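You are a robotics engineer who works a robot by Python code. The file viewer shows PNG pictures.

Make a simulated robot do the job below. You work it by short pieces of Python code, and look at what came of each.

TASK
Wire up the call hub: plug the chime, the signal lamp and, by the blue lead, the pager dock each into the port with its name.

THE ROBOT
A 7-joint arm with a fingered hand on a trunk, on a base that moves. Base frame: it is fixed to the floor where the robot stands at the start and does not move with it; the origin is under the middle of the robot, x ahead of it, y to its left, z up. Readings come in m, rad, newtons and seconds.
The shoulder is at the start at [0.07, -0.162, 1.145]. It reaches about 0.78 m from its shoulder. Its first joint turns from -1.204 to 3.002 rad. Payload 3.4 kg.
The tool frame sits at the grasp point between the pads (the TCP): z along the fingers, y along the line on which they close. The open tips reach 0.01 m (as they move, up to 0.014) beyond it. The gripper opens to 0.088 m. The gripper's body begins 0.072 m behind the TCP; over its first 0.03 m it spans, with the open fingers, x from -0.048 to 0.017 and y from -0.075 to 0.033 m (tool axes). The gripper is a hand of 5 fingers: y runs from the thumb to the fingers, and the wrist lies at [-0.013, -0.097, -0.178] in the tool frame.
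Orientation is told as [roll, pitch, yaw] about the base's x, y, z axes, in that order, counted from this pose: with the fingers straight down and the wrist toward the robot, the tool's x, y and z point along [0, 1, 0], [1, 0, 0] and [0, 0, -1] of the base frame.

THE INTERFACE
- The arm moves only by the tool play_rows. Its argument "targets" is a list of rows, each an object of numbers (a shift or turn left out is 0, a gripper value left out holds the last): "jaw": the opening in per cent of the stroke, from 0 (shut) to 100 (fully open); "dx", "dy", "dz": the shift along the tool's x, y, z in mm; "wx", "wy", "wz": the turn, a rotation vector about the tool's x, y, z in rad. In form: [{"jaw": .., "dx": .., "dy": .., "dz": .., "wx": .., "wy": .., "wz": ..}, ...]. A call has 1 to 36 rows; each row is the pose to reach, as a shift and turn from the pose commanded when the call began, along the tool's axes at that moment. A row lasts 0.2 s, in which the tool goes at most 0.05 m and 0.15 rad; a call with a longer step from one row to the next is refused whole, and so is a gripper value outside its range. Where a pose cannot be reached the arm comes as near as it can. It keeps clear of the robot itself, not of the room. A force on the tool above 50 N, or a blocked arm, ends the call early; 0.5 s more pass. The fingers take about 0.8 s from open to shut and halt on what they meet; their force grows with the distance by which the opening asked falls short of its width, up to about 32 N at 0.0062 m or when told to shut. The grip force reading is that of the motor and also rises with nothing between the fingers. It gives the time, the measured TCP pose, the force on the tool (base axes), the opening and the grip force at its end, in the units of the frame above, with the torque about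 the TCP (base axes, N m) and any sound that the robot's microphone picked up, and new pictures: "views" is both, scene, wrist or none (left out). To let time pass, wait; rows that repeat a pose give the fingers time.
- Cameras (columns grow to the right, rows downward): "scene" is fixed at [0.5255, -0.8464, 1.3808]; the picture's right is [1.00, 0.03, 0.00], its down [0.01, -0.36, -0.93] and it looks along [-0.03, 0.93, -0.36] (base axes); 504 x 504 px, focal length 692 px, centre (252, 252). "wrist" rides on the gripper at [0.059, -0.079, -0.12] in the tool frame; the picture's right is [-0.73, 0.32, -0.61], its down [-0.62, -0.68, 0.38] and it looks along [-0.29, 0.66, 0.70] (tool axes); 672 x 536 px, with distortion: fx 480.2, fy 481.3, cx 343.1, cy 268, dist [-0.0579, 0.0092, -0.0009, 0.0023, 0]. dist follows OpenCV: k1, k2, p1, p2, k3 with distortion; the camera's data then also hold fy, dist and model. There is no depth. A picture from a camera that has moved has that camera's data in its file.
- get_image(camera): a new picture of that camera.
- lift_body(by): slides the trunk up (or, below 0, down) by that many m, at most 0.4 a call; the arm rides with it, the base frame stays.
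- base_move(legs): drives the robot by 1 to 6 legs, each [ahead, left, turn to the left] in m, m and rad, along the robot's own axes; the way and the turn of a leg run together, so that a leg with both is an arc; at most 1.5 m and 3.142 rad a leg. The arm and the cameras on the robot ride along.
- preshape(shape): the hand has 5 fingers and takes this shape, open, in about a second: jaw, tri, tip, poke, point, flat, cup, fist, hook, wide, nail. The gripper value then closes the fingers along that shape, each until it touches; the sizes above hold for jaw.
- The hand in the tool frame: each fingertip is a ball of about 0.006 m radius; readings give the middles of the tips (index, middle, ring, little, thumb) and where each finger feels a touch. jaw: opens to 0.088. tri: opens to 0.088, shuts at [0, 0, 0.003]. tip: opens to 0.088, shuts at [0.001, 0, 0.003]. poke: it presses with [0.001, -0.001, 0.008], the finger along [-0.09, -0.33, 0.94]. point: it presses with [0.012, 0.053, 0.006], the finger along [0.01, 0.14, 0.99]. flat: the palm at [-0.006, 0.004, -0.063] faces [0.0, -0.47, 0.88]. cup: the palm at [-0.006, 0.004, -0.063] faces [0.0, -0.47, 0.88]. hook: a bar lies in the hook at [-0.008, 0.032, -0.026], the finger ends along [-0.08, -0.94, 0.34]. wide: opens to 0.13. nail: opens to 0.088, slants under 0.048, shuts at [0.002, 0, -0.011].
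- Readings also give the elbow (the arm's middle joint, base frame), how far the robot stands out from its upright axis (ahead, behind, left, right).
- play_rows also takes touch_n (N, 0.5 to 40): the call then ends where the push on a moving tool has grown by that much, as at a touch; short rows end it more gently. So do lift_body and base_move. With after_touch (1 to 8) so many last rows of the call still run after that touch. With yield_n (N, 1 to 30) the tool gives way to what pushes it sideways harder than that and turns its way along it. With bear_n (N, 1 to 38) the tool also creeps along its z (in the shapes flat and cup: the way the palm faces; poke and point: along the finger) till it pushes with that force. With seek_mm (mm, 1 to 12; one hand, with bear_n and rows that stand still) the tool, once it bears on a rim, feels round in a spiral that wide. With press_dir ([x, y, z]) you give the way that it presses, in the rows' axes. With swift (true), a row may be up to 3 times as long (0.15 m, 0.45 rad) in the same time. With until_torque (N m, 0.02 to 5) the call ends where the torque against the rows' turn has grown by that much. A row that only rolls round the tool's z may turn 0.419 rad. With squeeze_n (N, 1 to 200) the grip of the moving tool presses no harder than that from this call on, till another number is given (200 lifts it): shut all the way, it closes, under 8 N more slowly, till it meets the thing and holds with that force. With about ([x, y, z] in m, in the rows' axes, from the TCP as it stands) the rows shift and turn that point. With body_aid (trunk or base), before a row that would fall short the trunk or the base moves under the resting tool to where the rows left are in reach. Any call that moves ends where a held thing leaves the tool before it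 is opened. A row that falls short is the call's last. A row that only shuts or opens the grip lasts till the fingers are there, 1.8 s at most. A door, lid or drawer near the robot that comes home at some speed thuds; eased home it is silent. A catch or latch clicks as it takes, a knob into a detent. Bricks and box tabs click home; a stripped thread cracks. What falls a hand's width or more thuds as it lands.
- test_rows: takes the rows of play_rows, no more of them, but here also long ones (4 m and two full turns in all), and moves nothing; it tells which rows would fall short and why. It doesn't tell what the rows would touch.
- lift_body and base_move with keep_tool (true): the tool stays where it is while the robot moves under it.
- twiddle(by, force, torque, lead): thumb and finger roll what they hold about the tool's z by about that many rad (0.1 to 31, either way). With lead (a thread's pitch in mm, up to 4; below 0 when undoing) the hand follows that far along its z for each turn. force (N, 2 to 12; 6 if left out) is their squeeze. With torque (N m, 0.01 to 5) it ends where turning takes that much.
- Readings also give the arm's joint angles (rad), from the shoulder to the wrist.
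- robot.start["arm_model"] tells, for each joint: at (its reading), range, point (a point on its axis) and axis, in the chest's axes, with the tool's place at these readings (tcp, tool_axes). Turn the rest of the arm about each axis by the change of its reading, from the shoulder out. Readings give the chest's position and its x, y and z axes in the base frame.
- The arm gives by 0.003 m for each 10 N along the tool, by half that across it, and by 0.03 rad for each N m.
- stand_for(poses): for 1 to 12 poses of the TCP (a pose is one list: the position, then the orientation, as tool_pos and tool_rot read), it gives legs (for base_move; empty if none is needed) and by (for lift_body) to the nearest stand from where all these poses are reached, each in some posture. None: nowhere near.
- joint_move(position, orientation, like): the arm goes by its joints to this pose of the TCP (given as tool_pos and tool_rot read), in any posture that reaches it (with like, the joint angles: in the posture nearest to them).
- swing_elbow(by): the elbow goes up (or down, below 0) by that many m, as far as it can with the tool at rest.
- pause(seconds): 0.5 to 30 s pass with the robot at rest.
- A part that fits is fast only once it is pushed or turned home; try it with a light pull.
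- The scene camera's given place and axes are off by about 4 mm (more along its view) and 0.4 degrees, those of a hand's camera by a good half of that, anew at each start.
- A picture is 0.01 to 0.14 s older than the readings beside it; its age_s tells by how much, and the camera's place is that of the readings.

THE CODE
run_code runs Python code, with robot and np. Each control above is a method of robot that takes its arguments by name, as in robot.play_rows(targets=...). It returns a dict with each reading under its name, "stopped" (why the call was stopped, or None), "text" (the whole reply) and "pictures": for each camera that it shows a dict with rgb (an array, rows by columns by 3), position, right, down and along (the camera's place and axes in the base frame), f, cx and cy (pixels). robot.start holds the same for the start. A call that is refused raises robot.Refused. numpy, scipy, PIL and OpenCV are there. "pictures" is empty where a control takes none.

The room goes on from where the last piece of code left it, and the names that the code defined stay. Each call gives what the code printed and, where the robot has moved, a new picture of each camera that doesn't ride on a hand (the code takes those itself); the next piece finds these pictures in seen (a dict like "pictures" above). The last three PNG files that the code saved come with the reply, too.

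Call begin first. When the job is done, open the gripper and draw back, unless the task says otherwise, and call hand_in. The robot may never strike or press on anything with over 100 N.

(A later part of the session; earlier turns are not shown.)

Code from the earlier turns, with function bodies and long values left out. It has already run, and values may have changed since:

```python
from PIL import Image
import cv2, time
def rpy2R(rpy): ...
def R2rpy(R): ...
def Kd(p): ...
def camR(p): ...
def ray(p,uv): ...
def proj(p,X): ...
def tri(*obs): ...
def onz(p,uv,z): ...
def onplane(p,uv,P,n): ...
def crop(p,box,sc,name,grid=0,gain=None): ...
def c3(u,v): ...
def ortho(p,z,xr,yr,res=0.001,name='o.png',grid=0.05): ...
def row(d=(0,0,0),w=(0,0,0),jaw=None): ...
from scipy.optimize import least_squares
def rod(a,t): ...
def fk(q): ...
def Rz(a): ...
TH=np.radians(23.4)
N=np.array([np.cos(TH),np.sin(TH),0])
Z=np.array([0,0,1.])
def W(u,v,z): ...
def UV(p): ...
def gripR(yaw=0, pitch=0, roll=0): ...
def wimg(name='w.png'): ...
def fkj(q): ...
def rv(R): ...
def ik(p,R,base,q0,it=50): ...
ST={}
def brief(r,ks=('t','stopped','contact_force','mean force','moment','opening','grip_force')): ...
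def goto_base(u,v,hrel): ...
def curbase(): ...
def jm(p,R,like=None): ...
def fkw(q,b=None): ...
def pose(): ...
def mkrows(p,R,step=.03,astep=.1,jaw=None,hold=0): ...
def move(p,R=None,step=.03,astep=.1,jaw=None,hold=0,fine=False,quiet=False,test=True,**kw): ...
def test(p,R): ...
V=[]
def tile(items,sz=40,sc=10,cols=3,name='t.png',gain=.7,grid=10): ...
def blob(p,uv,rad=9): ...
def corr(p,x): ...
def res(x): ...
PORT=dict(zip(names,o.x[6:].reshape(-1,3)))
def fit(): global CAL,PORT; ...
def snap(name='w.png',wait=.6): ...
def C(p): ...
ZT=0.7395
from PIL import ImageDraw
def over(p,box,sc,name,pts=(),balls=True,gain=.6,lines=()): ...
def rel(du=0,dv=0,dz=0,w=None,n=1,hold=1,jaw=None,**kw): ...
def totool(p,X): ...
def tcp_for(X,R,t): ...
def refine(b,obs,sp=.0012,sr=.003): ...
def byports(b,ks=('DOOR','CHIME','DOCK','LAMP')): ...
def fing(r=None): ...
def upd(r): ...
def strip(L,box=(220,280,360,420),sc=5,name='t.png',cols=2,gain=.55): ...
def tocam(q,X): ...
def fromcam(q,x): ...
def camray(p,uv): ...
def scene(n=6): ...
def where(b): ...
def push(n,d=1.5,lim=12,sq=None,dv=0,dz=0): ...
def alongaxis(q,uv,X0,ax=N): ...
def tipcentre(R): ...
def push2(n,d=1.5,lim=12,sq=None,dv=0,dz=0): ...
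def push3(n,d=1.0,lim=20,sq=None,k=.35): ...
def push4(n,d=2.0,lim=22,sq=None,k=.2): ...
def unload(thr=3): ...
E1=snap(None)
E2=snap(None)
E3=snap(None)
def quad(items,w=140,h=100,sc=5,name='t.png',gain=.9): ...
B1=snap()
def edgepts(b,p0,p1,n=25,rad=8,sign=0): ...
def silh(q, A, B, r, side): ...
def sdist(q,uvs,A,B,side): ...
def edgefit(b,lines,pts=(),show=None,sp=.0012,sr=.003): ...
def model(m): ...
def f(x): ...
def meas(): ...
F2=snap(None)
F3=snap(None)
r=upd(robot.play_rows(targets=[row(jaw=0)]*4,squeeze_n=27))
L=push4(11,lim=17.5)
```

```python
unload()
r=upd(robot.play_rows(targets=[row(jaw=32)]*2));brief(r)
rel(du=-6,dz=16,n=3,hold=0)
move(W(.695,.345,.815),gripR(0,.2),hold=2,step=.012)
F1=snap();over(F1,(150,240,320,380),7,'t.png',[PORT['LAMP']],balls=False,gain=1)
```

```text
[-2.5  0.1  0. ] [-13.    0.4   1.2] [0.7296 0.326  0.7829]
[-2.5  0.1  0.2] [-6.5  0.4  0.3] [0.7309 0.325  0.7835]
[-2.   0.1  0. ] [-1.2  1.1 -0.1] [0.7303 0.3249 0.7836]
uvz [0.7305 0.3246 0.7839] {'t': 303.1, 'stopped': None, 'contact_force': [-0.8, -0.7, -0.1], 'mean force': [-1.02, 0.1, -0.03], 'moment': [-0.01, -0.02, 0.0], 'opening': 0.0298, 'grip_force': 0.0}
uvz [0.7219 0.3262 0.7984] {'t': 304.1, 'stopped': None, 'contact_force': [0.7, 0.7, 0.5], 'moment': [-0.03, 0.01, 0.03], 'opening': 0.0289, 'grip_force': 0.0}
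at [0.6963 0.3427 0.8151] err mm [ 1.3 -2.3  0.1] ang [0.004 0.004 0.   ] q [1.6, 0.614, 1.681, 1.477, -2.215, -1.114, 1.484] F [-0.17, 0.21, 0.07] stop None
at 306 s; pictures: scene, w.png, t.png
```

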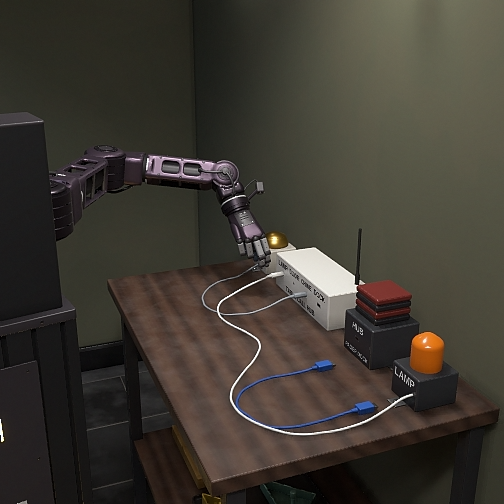

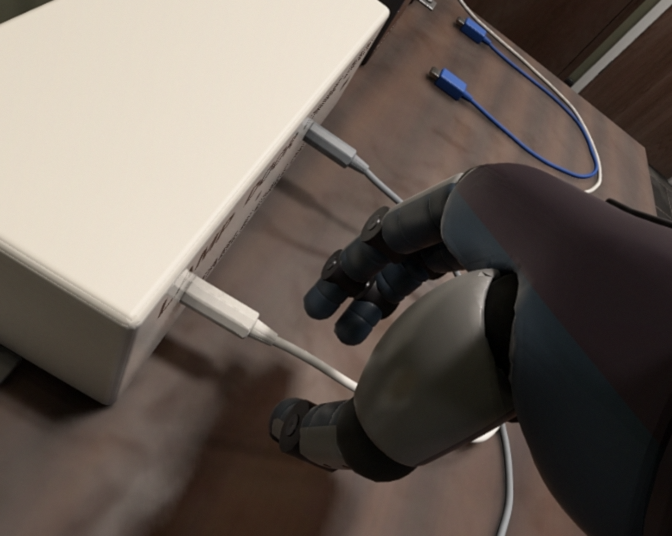

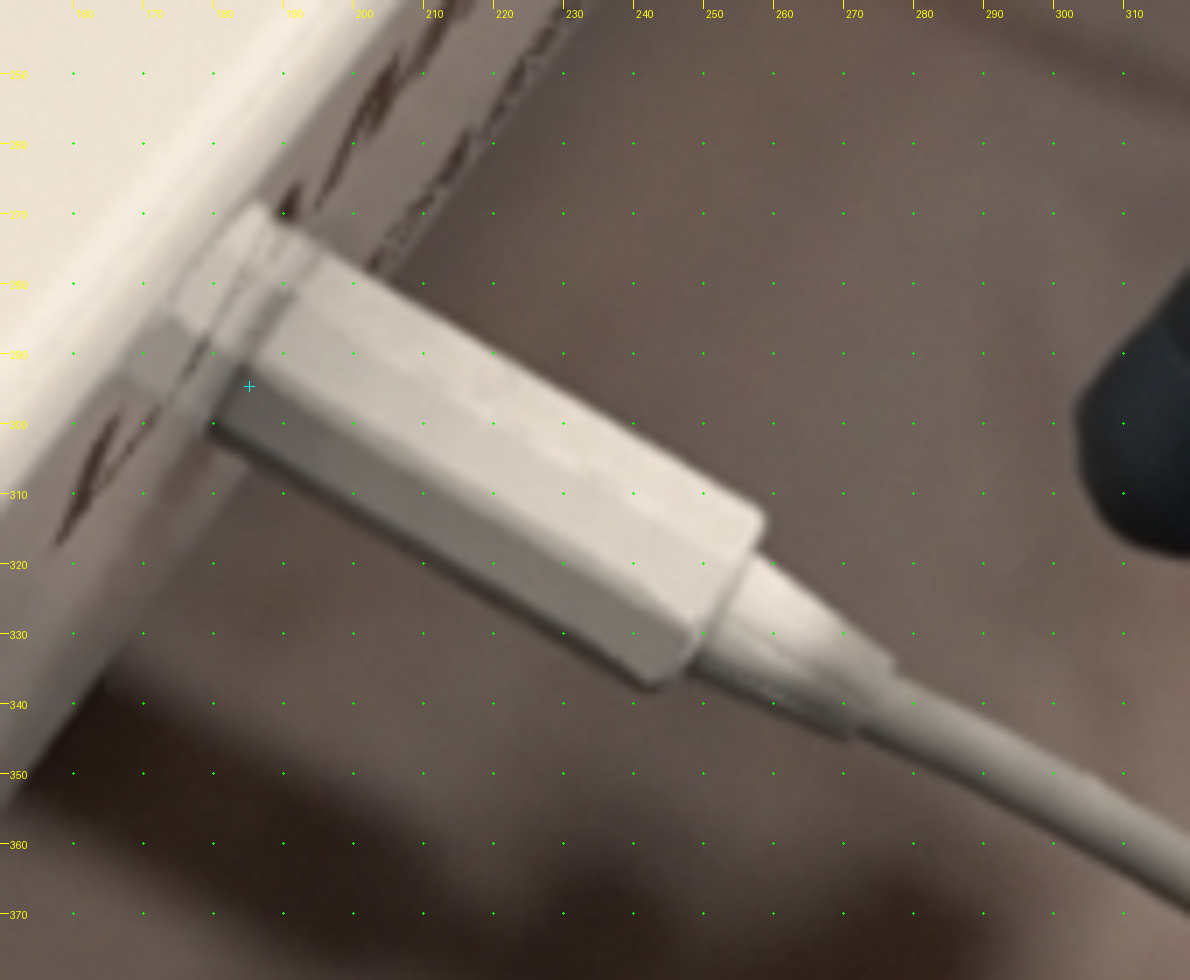

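```python
move(W(.64,.25,.86),gripR(.1,.2),jaw=50,quiet=True)
move(W(.65,.13,.82),gripR(.6,.25),hold=2);H1=snap(None)
move(W(.65,.06,.80),gripR(.6,.25),hold=2);H2=snap(None)
move(W(.655,-.02,.80),gripR(.6,.25),hold=2);H3=snap(None)
move(W(.66,.02,.785),gripR(.15,.1),hold=2);H4=snap(None)
Image.fromarray(np.vstack([np.hstack([H1['rgb'],H2['rgb']]),np.hstack([H3['rgb'],H4['rgb']])])).save('t.png')
```

```text
at [0.6493 0.1288 0.82  ] err mm [-0.7 -1.2  0. ] ang [ 0.003 -0.003  0.004] q [2.108, 0.955, 1.443, 2.19, -0.927, -0.73, -0.791] F [0.2, 0.17, -0.01] stop None
at [0.6488 0.0613 0.7996] err mm [-1.2  1.3 -0.4] ang [-0.004  0.003 -0.001] q [2.096, 1.192, 1.398, 2.101, -0.864, -0.864, -0.881] F [0.17, 0.17, 0.01] stop None
at [ 0.6568 -0.0175  0.7985] err mm [ 1.8  2.5 -1.5] ang [ 0.004 -0.003 -0.001] q [2.075, 1.457, 1.283, 1.923, -0.883, -1.04, -0.836] F [0.5, 0.22, -0.13] stop None
at [0.6598 0.0178 0.7853] err mm [-0.2 -2.2  0.3] ang [-0.005 -0.007  0.006] q [2.117, 1.25, 1.398, 1.817, -1.609, -0.534, 0.105] F [-0.39, -0.33, -0.37] stop None
at 317 s; pictures: scene, t.png
```

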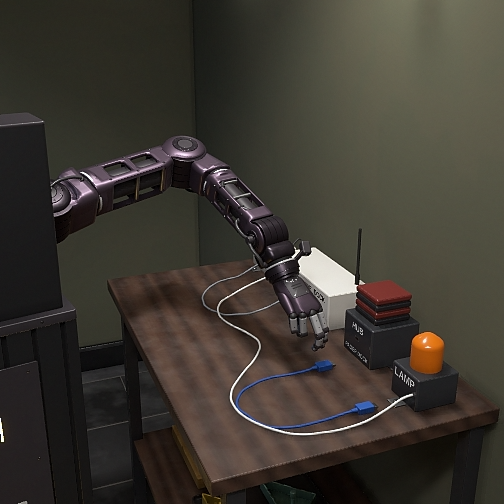

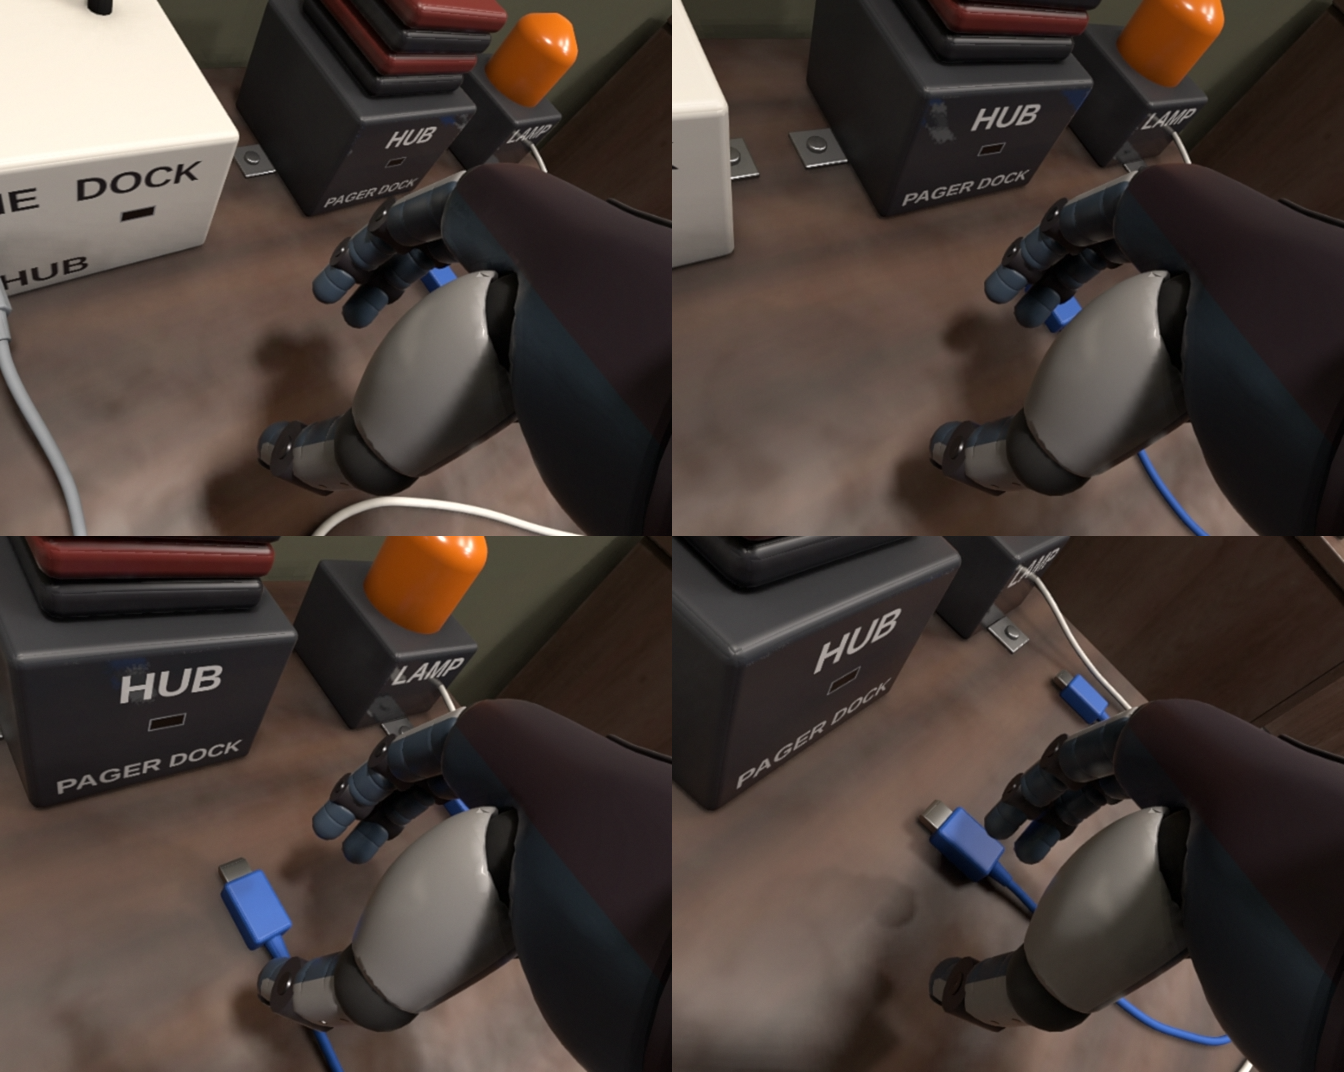

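```python
tile([(H1,(138,214)),(H1,(396,162)),(H2,(319,150)),(H3,(167,186)),(H4,(172,145)),(V[5],(234,171))],sz=50,sc=8,name='t1.png')
quad([(H3,195,312),(H4,230,252),(V[6],105,335),(E3,135,118)],w=120,h=110,sc=6,name='t2.png',gain=.7)
```

```text
at 317 s; pictures: t1.png, t2.png
```

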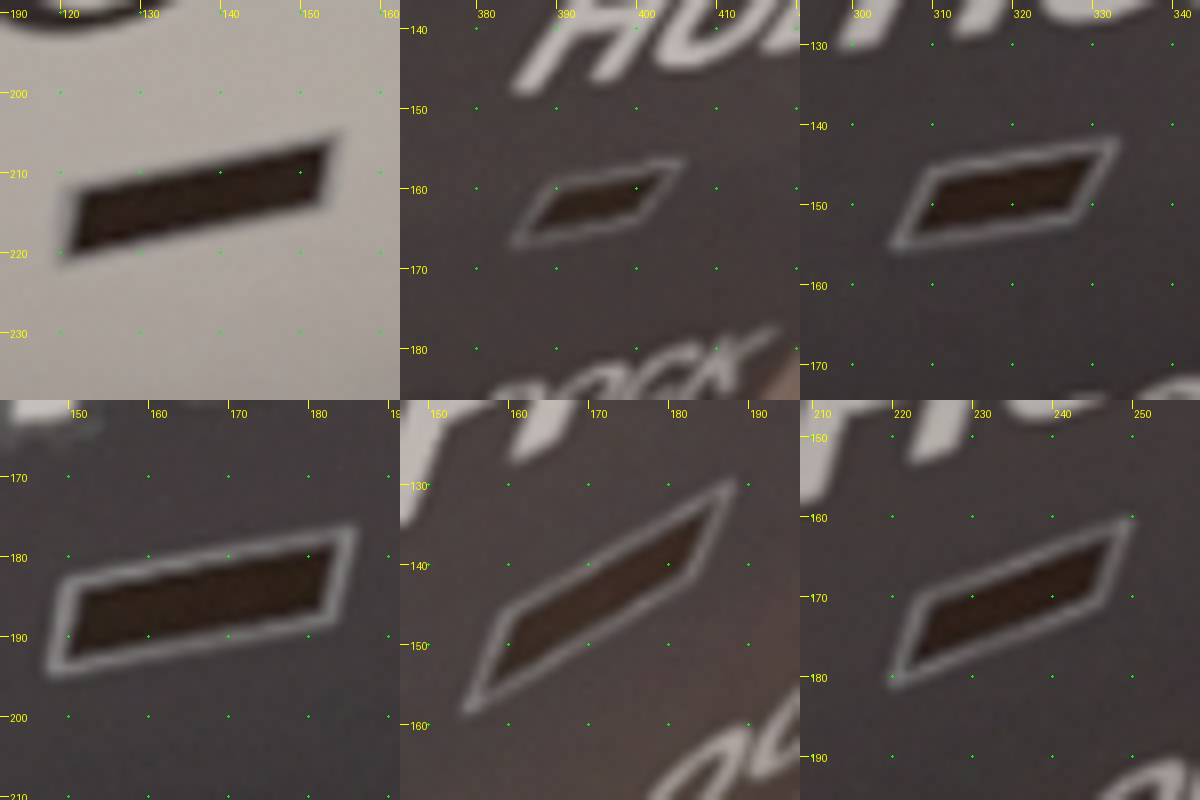

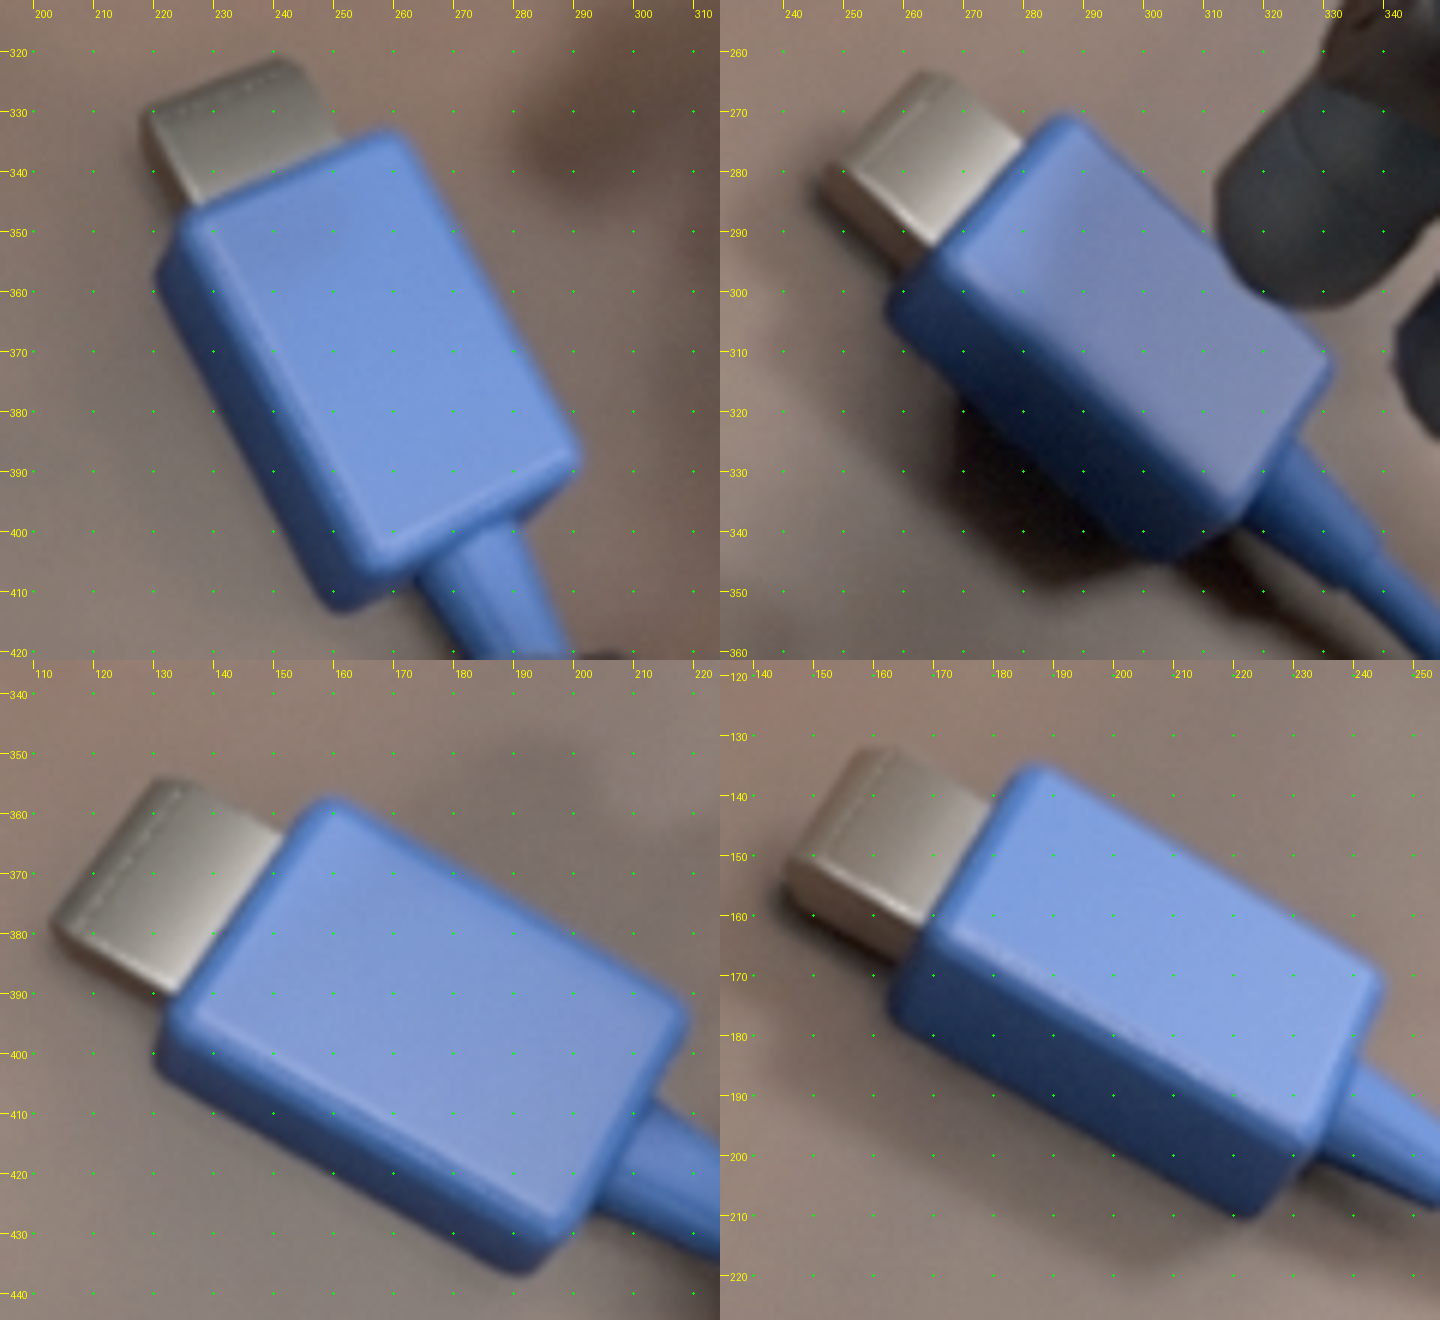

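```python
pdc={'H1':(H1,[(389.8,159.4),(405.3,156.6),(400.4,163.9),(385,167)]),'H2':(H2,[(310,145.8),(332.6,142.3),(327.7,151.7),(305.3,155.2)]),
'H3':(H3,[(150,183.2),(185.2,176.8),(182.9,187.9),(148,194.3)]),'H4':(H4,[(159.8,145.7),(187.8,130),(182.5,141.6),(154.6,158.3)]),'V5':(V[5],[(223.4,170),(249.4,160.6),(245.8,170.7),(220,181)])}
X,e=tri(*[(C(b),np.mean(c,0)) for b,c in pdc.values()]);print(UV(X),e)
for k,(b,c) in pdc.items():
    P4=np.array([UV(onplane(C(b),uv,W(.7479,0,0),N)) for uv in c]);print(k,P4.mean(0),(P4[0]-P4[1]+P4[3]-P4[2])*500,(P4[0]-P4[3]+P4[1]-P4[2])*500)
P4=np.array([UV(onplane(C(H1),uv,W(.7479,0,0),N)) for uv in [(121.8,212.3),(155,205.3),(153,214),(120.2,221.2)]]);print('hub',P4.mean(0),(P4[0]-P4[1]+P4[3]-P4[2])*500,(P4[0]-P4[3]+P4[1]-P4[2])*500)
from scipy.spatial import ConvexHull
_sp=np.random.default_rng(0).normal(size=(120,3));_sp/=np.linalg.norm(_sp,axis=1)[:,None];_sp=np.vstack([_sp,np.eye(3),-np.eye(3)])
def boxpts(L,Wd,H,r,x0=0):
    c=np.array([[x,y,z] for x in (x0-L+r,x0-r) for y in (-Wd/2+r,Wd/2-r) for z in (-H/2+r,H/2-r)])
    return (c[:,None]+r*_sp[None]).reshape(-1,3)
def hulld(uvm,pts):
    h=ConvexHull(uvm);return (pts@h.equations[:,:2].T+h.equations[:,2]).max(1)
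def bluecontour(b,c,rad=75):
    a=b['rgb'].astype(np.float32);f=(a[...,2]-a[...,0])/(a[...,2]+a[...,0]+25)
    f=cv2.resize(cv2.GaussianBlur(f,(0,0),.5),None,fx=4,fy=4,interpolation=cv2.INTER_CUBIC)
    m=(f>.11).astype(np.uint8);n,lab=cv2.connectedComponents(m);k=lab[int(c[1]*4),int(c[0]*4)]
    cs,_=cv2.findContours((lab==k).astype(np.uint8),cv2.RETR_EXTERNAL,cv2.CHAIN_APPROX_NONE)
    p=(max(cs,key=len)[:,0].astype(float)+.5)/4-.5;p=p[np.linalg.norm(p-c,axis=1)<rad];return p[::6]
bv=[(H3,(255,370)),(H4,(297,305)),(V[6],(175,395)),(E3,(205,170)),(E1,(215,152)),(E2,(165,207)),(B1,(228,203))]
print([proj(C(b),W(.673,-.018,.745)).round() for b,c in bv])
```

```text
[ 0.7468 -0.0058  0.7794] [array([ 0.9, -1. ]), array([-0.2, -1.5]), array([2.2, 1.6]), array([-0.1, -0. ]), array([-2.4,  2. ])]
H1 [ 0.7479 -0.0077  0.777 ] [ 0.     13.7737  0.0683] [-0.      0.3652  6.6188]
H2 [ 0.7479 -0.008   0.7769] [-0.     14.2396  0.0425] [0.     0.1484 6.5432]
H3 [ 0.7479 -0.0056  0.7792] [ 0.     14.0804  0.0611] [0.     0.0217 6.463 ]
H4 [ 0.7479 -0.0083  0.7767] [ 0.     14.3603  0.2461] [ 0.     -0.055   6.5291]
V5 [ 0.7479 -0.0084  0.7785] [ 0.     14.3422  0.0385] [0.     0.1629 6.7456]
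hub [0.7479 0.1487 0.7773] [ 0.     13.8964 -0.1839] [ 0.     -0.2655  5.8478]
[array([262., 375.]), array([301., 308.]), array([180., 397.]), array([209., 173.]), array([223., 158.]), array([165., 208.]), array([237., 206.])]
at 317 s; pictures: none, as the robot has not moved
```

```python
CT=[bluecontour(b,np.array(c,float)) for b,c in bv]
def Rplug(yaw,pitch=0,roll=0): # columns: axis, left, up
    return Rz(TH+yaw)@rod([0,1,0],-pitch)@rod([1,0,0],roll)
def fitres(x):
    L_,W_,H_,z=x[:4];out=[]
    for i,(b,c) in enumerate(bv):
        pz=x[4:7] if i<2 else x[7:10];cc=x[10+3*i:13+3*i];q=dict(C(b));q['position']=q['position']+cc
        Pw=boxpts(L_,W_,H_,.0015)@Rplug(pz[2]).T+W(pz[0],pz[1],z)
        d=hulld(proj(q,Pw),CT[i]);out+=[d/.7,cc/.001*3]
    return np.concatenate(out)
x0=np.r_[.028,.018,.010,.7445,.688,-.018,0,.688,-.018,0,np.zeros(3*len(bv))]
o=least_squares(fitres,x0,loss='cauchy',f_scale=3,x_scale=np.r_[[.001]*6,.03,.001,.001,.03,[.001]*3*len(bv)],max_nfev=30)
o=least_squares(fitres,o.x,loss='cauchy',f_scale=1,x_scale=np.r_[[.001]*6,.03,.001,.001,.03,[.001]*3*len(bv)],max_nfev=30)
print(o.x[:10],(o.x[10:].reshape(-1,3)*1000).round(1))
BD=o.x[:3];xb=o.x
def shellpts(L=.009,Wd=.012,H=.0045): return np.array([[x,y,z] for x in (0,L) for y in (-Wd/2,Wd/2) for z in (-H/2,H/2)])
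def drawplug(b,q,Xf,Rp,box,sc,gain=.7,ct=None,SL=.009):
    im=crop(b,box,sc,None,10,gain);d=ImageDraw.Draw(im);f=lambda uv:((uv[0]-box[0]+.5)*sc,(uv[1]-box[1]+.5)*sc)
    uv=proj(q,boxpts(*BD,.0015)@Rp.T+Xf);h=ConvexHull(uv);d.line([f(uv[i]) for i in list(h.vertices)+[h.vertices[0]]],fill=(255,0,0))
    s_=proj(q,shellpts(SL)@Rp.T+Xf)
    for a,c in [(1,3),(3,7),(7,5),(5,1),(2,6),(6,7),(4,6),(4,5),(2,3)]: d.line([f(s_[a]),f(s_[c])],fill=(0,255,255))
    if ct is not None:
        for p_ in ct: x,y=f(p_);d.point([(x,y),(x+1,y),(x,y+1),(x+1,y+1)],fill=(255,255,0))
    return np.array(im)
ims=[]
for i,(x,y) in enumerate([(195,312),(230,252),(105,335),(135,118)]):
    b=bv[i][0];pz=xb[4:7] if i<2 else xb[7:10];q=dict(C(b));q['position']=q['position']+xb[10+3*i:13+3*i]
    ims.append(drawplug(b,q,W(pz[0],pz[1],xb[3]),Rplug(pz[2]),(x,y,x+120,y+110),6,ct=CT[i]))
Image.fromarray(np.vstack([np.hstack(ims[:2]),np.hstack(ims[2:])])).save('t.png')
```

```text
[ 0.0274  0.0173  0.0117  0.7456  0.6883 -0.0156 -0.0015  0.688  -0.0166  0.0011] [[-0.1  0.  -0.4]
 [ 0.1 -0.   0.2]
 [ 0.  -0.1 -1.8]
 [ 0.  -0.2  0. ]
 [-1.6 -1.6 -1.1]
 [ 0.8  0.6  0.1]
 [-1.   0.2  1. ]]
at 317 s; pictures: t.png
```

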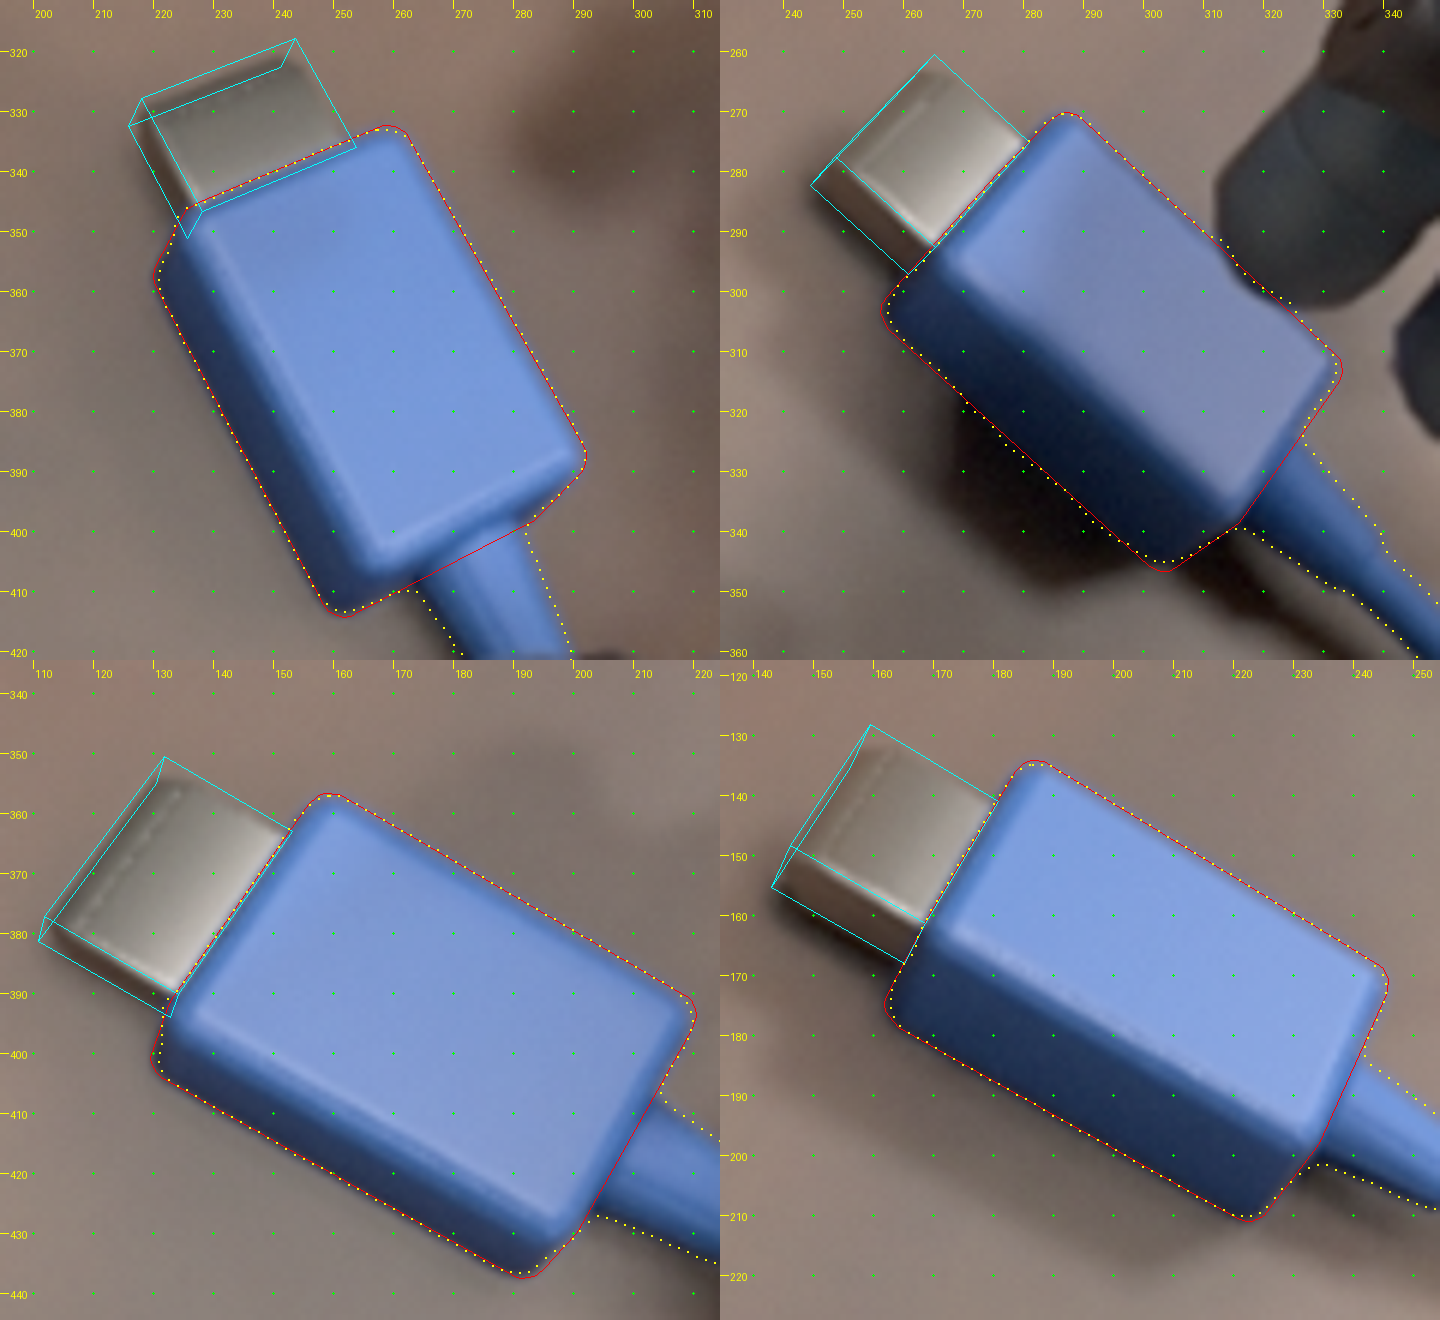

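```python
yaw=0.0;Rg=gripR(yaw,0.0);XA=W(.6883,-.0156,.7456);g=XA-N*.020;g[2]=ZT+.0095
move(g+Z*.028,Rg,jaw=36,hold=2,step=.012)
move(g+Z*.012,Rg,step=.006,hold=2)
B1=snap();fing()
Image.fromarray(drawplug(B1,C(B1),XA,Rplug(0),(220,260,420,460),5)).save('t.png')
```

```text
at [ 0.6683 -0.0145  0.7774] err mm [0.  1.1 0.4] ang [ 0.007  0.009 -0.003] q [2.018, 1.4, 1.424, 1.555, -2.002, -0.707, 0.578] F [-0.27, 0.04, -0.28] stop None
at [ 0.6667 -0.0144  0.76  ] err mm [-1.6  1.2 -1. ] ang [ 0.001  0.003 -0.003] q [2.028, 1.41, 1.47, 1.553, -2.026, -0.642, 0.607] F [0.18, 0.15, -0.13] stop None
tips [[7.5, 22.6, 2.6], [-7.4, 21.9, 3.1], [-0.2, -21.8, 2.2]] touch [] open 0.031 grip 0.1
at 320 s; pictures: scene, w.png, t.png
```

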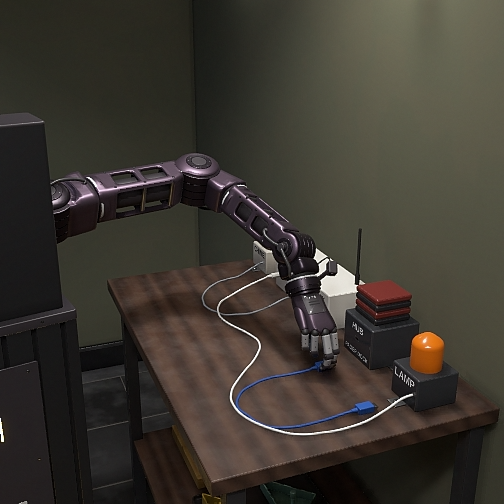

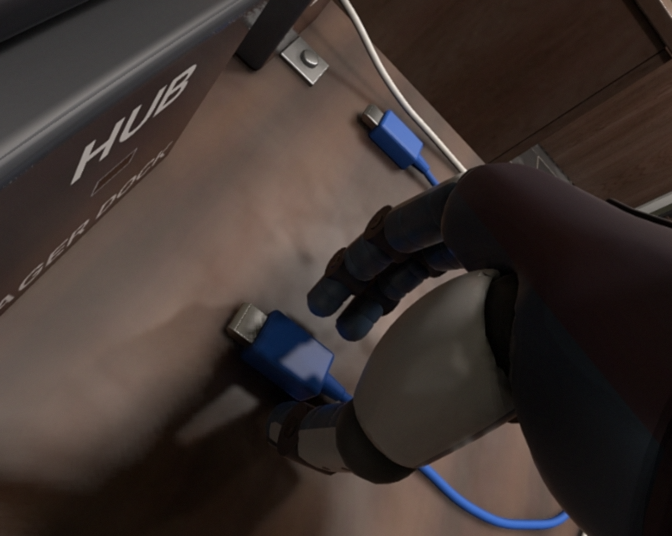

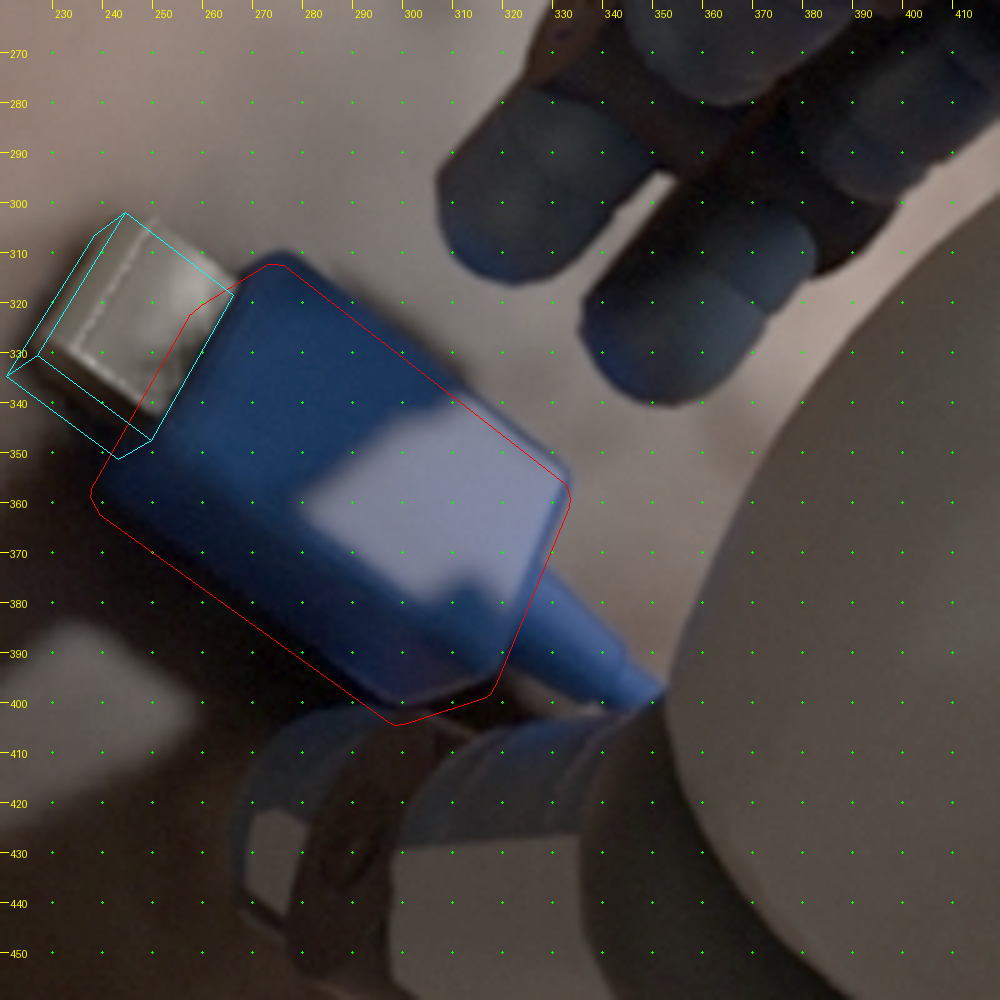

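```python
rel(du=2.5,dv=-3,dz=-2,n=2,hold=1)
r=rel(dz=-12,n=12,hold=0,touch_n=2);fing()
r=upd(robot.play_rows(targets=[row()]*5,bear_n=3));brief(r);fing()
B2=snap(None)
r=upd(robot.play_rows(targets=[row(jaw=0)]*4,bear_n=3,squeeze_n=7));brief(r);fing()
B3=snap(None);fing();strip([B2,B3],box=(220,280,370,430),gain=.55)
```

```text
uvz [ 0.6692 -0.0193  0.76  ] {'t': 320.6, 'stopped': None, 'contact_force': [0.1, 0.7, 0.9], 'moment': [0.02, 0.02, 0.01], 'opening': 0.031, 'grip_force': 0.0}
uvz [ 0.6707 -0.0182  0.7493] {'t': 323.5, 'stopped': "stopped in row 12: the force on the tool changed by as much as was asked; the commanded pose now lies on the row's line, as far along as the tool got", 'contact_force': [0.0, -0.3, -0.3], 'moment': [-0.03, 0.03, 0.0], 'opening': 0.032, 'grip_force': 0.0}
tips [[7.5, 22.6, 2.6], [-7.4, 21.9, 3.1], [0.0, -23.3, 1.5]] touch [] open 0.032 grip 0.0
uvz [ 0.6707 -0.018   0.7491] {'t': 324.7, 'stopped': None, 'contact_force': [-0.5, 0.0, 2.6], 'mean force': [-0.17, -0.88, 2.92], 'moment': [-0.01, 0.01, -0.02], 'opening': 0.0317, 'grip_force': 0.1}
tips [[7.5, 22.6, 2.6], [-7.4, 21.9, 3.1], [0.0, -23.3, 1.5]] touch [None, [-10.1, 22.0, 9.9], None, None, [3.4, -25.4, 9.6]] open 0.0317 grip 0.1
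uvz [ 0.6706 -0.0177  0.7491] {'t': 327.2, 'stopped': None, 'contact_force': [0.2, 0.3, 3.3], 'mean force': [-0.11, 0.5, 2.28], 'moment': [0.04, 0.03, -0.02], 'opening': 0.0133, 'grip_force': 7.0}
tips [[7.5, 11.7, 3.0], [-6.6, 12.5, 2.7], [-0.2, -14.7, 1.6]] touch [[7.1, 7.0, 2.3], [-8.3, 8.4, 3.4], None, None, [0.4, -11.1, 3.3]] open 0.0133 grip 7.0
tips [[7.5, 11.7, 3.0], [-6.6, 12.5, 2.7], [-0.2, -14.7, 1.6]] touch [[6.9, 8.7, 2.9], [-6.5, 8.0, 4.0], None, None, [1.2, -12.2, 4.5]] open 0.0133 grip 7.0
at 328 s; pictures: scene, t.png
```

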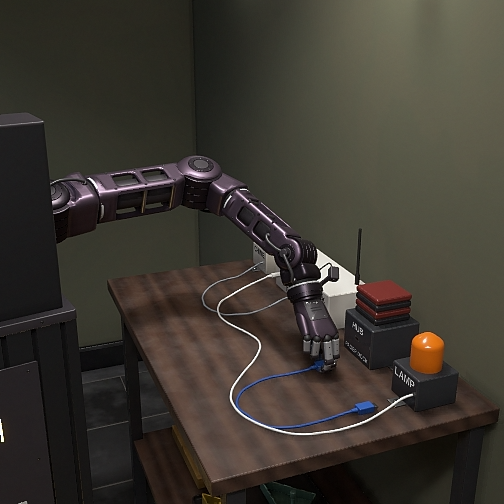

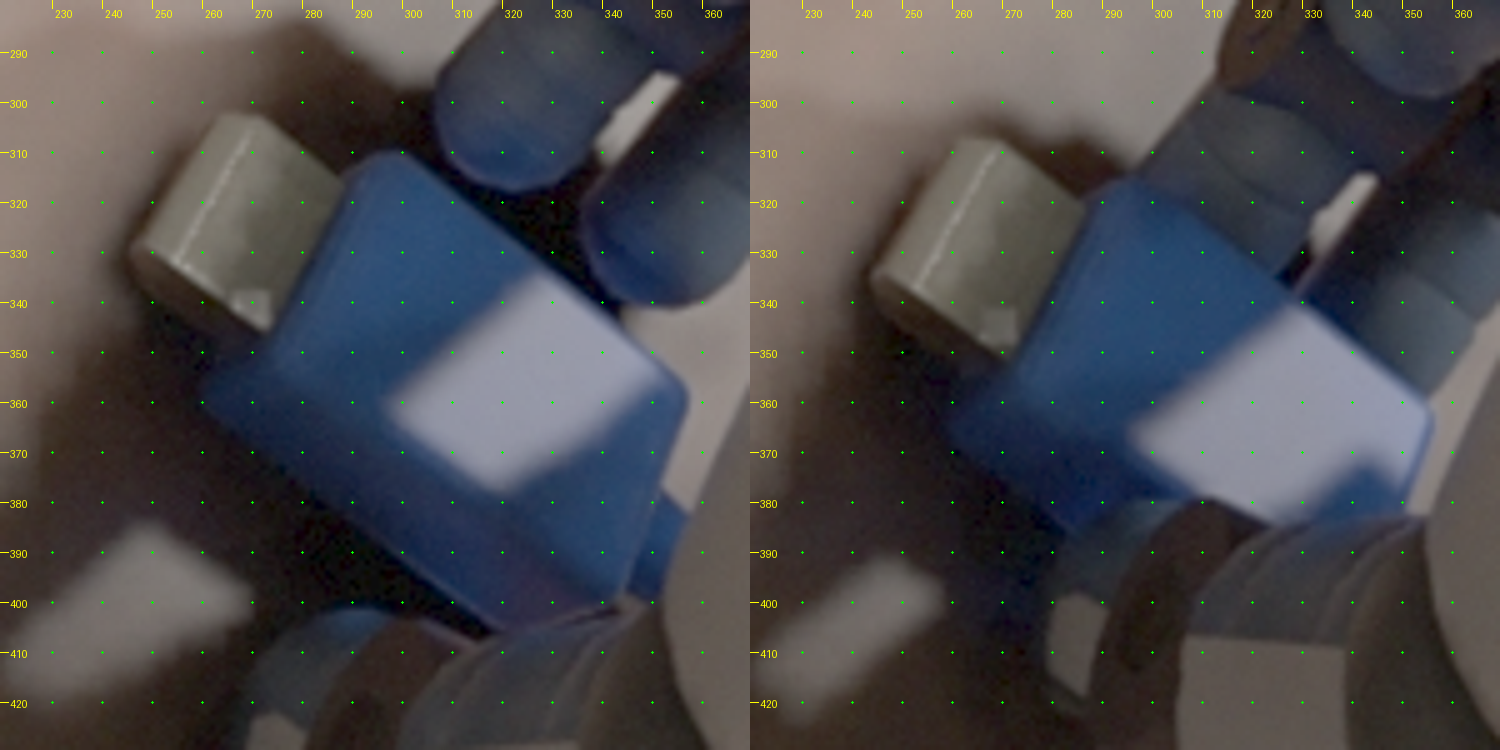

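```python
print([ (b['position'][2],b['tp'][2]) for b in (B2,B3)])
r=upd(robot.play_rows(targets=[row(jaw=0)]*3,squeeze_n=10));fing()
B3b=snap(None)
rel(dz=20,n=5,hold=1)
B4=snap('w.png',1.5);fing()
print([ (b['position'][2],b['tp'][2]) for b in (B3b,)])
strip([B3b,B4],box=(230,290,370,400),sc=5,gain=.55);crop(B4,(235,295,365,400),10,'t2.png',10,.55)
```

```text
[(np.float64(0.8691), np.float64(0.749)), (np.float64(0.8694), np.float64(0.7491))]
tips [[8.4, 10.8, 3.2], [-7.5, 11.0, 2.7], [0.1, -13.6, 3.4]] touch [[7.1, 8.1, 4.5], [-7.1, 7.8, 3.1], None, None, [-0.7, -11.6, 4.4]] open 0.0119 grip 10.2
uvz [ 0.6705 -0.0177  0.7673] {'t': 330.6, 'stopped': None, 'contact_force': [0.5, -1.1, -0.7], 'moment': [0.0, 0.03, -0.01], 'opening': 0.0119, 'grip_force': 9.9}
tips [[9.1, 10.6, 3.9], [-7.4, 11.8, 4.2], [-0.9, -14.7, 3.2]] touch [[7.9, 7.1, 3.2], [-7.0, 8.3, 2.1], None, None, [0.4, -10.6, 2.6]] open 0.0119 grip 10.6
[(np.float64(0.8695), np.float64(0.7493))]
at 332 s; pictures: scene, w.png, t.png, t2.png
```

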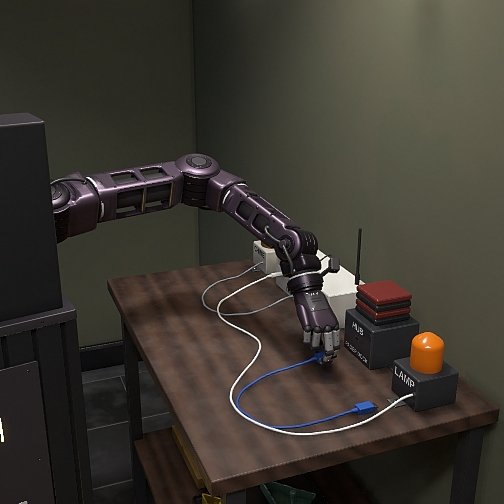

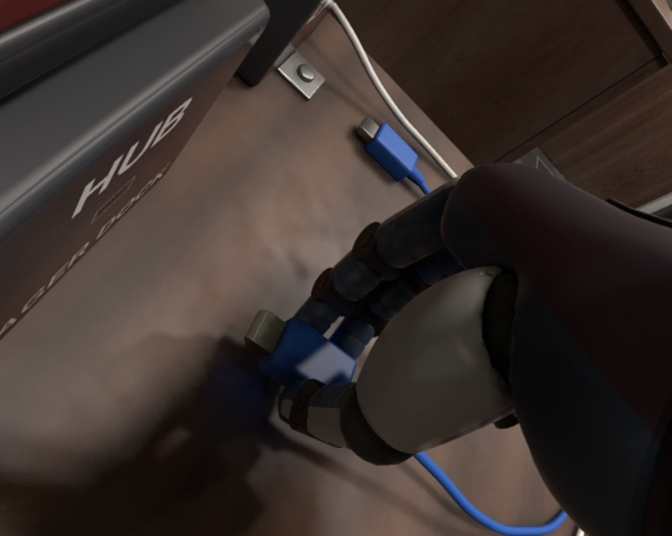

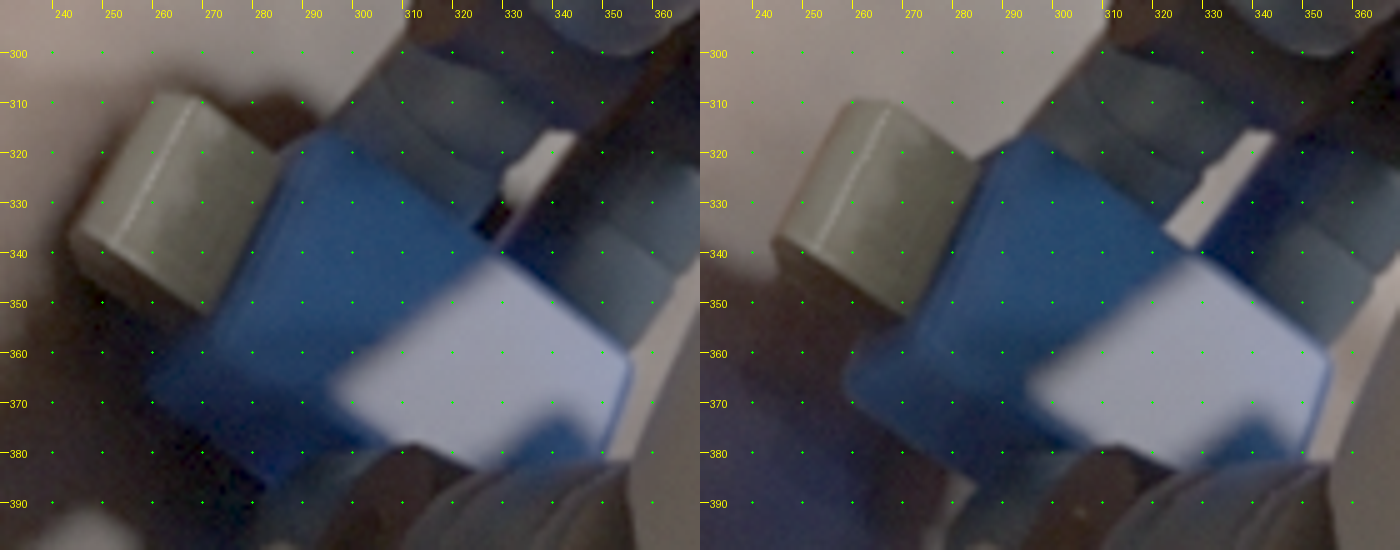

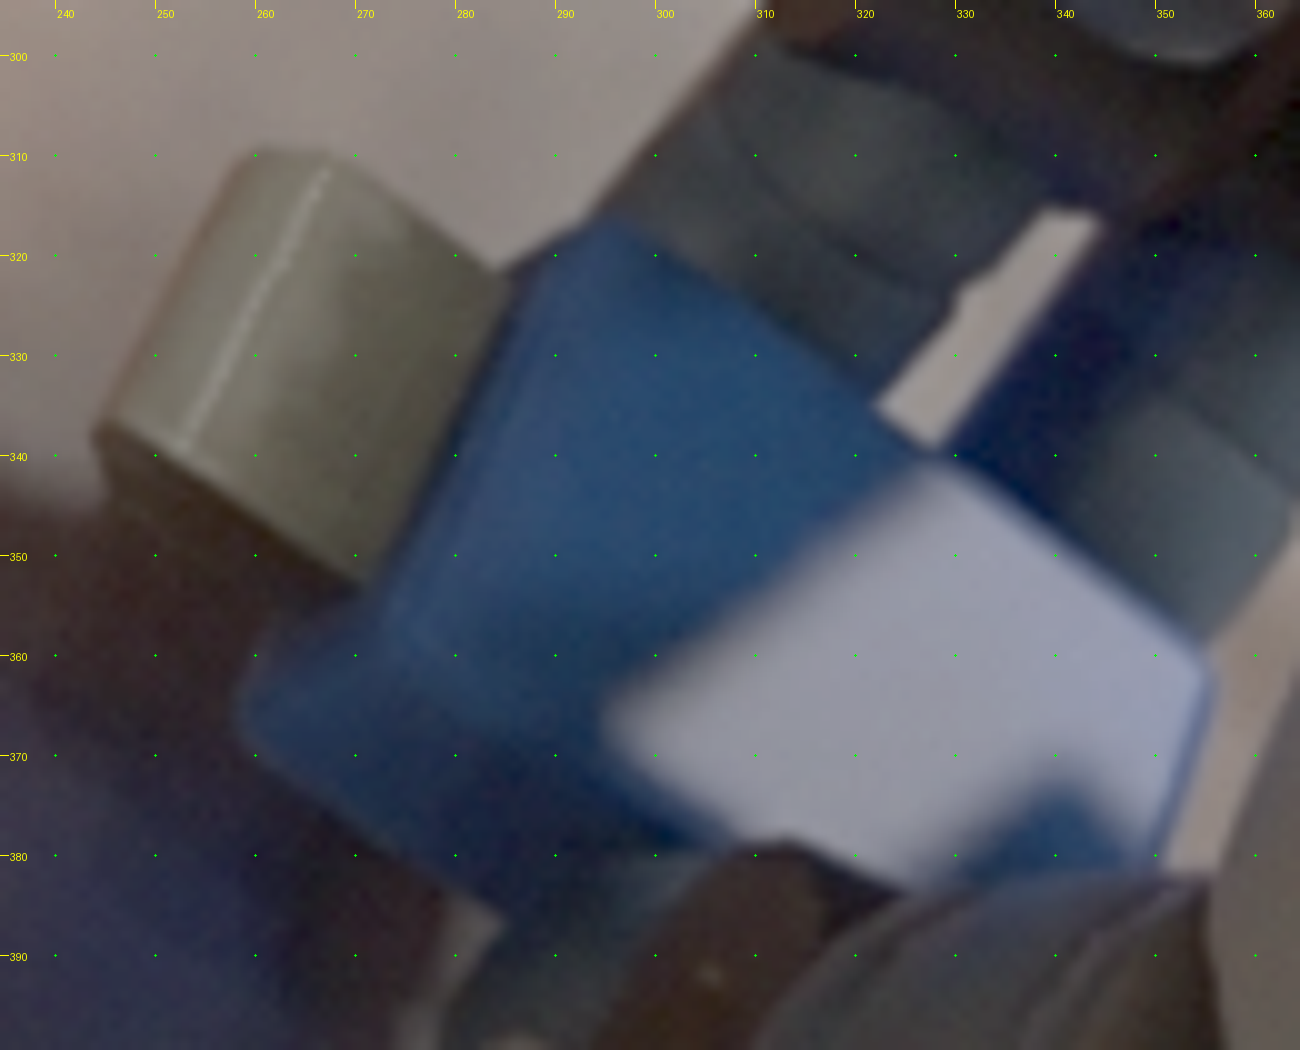

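```python
def fitplug(q,pts,X0,yaw0,free=(1,1,0,1,0,0)):
    free=np.array(free,bool)
    def un(y):
        x=np.zeros(6);x[free]=y;return X0+W(*x[:3]),Rplug(yaw0+x[3],x[4],x[5]),x
    def f(y):
        X,R,x=un(y);return hulld(proj(q,boxpts(*BD,.0015)@R.T+X),pts)
    o=least_squares(f,np.zeros(free.sum()),x_scale=np.array([.001]*3+[.03]*3)[free],loss='soft_l1');X,R,x=un(o.x)
    print(UV(X),'ypr',(x[3:]+[yaw0,0,0]).round(3),'rms',np.sqrt(np.mean(o.fun**2)).round(2));return X,R
pts=np.array([(300,318.7),(310,326),(322,335),(328,339.3),(345,351),(354,358),(356.2,363),(353.5,373),(350.8,381),(284,321.2),(292,316),(258,365),(261,370.5),(272,378),(283,385),(261,358)])
q=C(B3b)
fitplug(q,pts,XA,0,(1,1,1,1,0,0));fitplug(q,pts,XA,0,(1,1,0,1,0,1))
Xf,Rp=fitplug(q,pts,XA,0)
Image.fromarray(drawplug(B3b,q,Xf,Rp,(235,295,365,400),9,gain=.55,SL=.0087)).save('t.png')
SL=.0087
tipW=Xf+Rp[:,0]*SL;tipC=tocam(q,tipW);RpC=camR(q).T@Rp;tipT=totool(B3b,tipW);print(tipC,tipT)
RpT=B3b['tR'].T@Rp
Ri=Rplug(0)@RpT.T;print(rv(Ri@gripR(0,0).T))
```

```text
[ 0.6875 -0.014   0.7434] ypr [0.047 0.    0.   ] rms 0.16
[ 0.6884 -0.0129  0.7456] ypr [0.033 0.    0.132] rms 0.49
[ 0.6884 -0.0126  0.7456] ypr [0.044 0.    0.   ] rms 0.7
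[-0.0272  0.0166  0.1414] [ 0.0263 -0.0055  0.0037]
[ 0.      0.     -0.0467]
at 332 s; pictures: t.png
```

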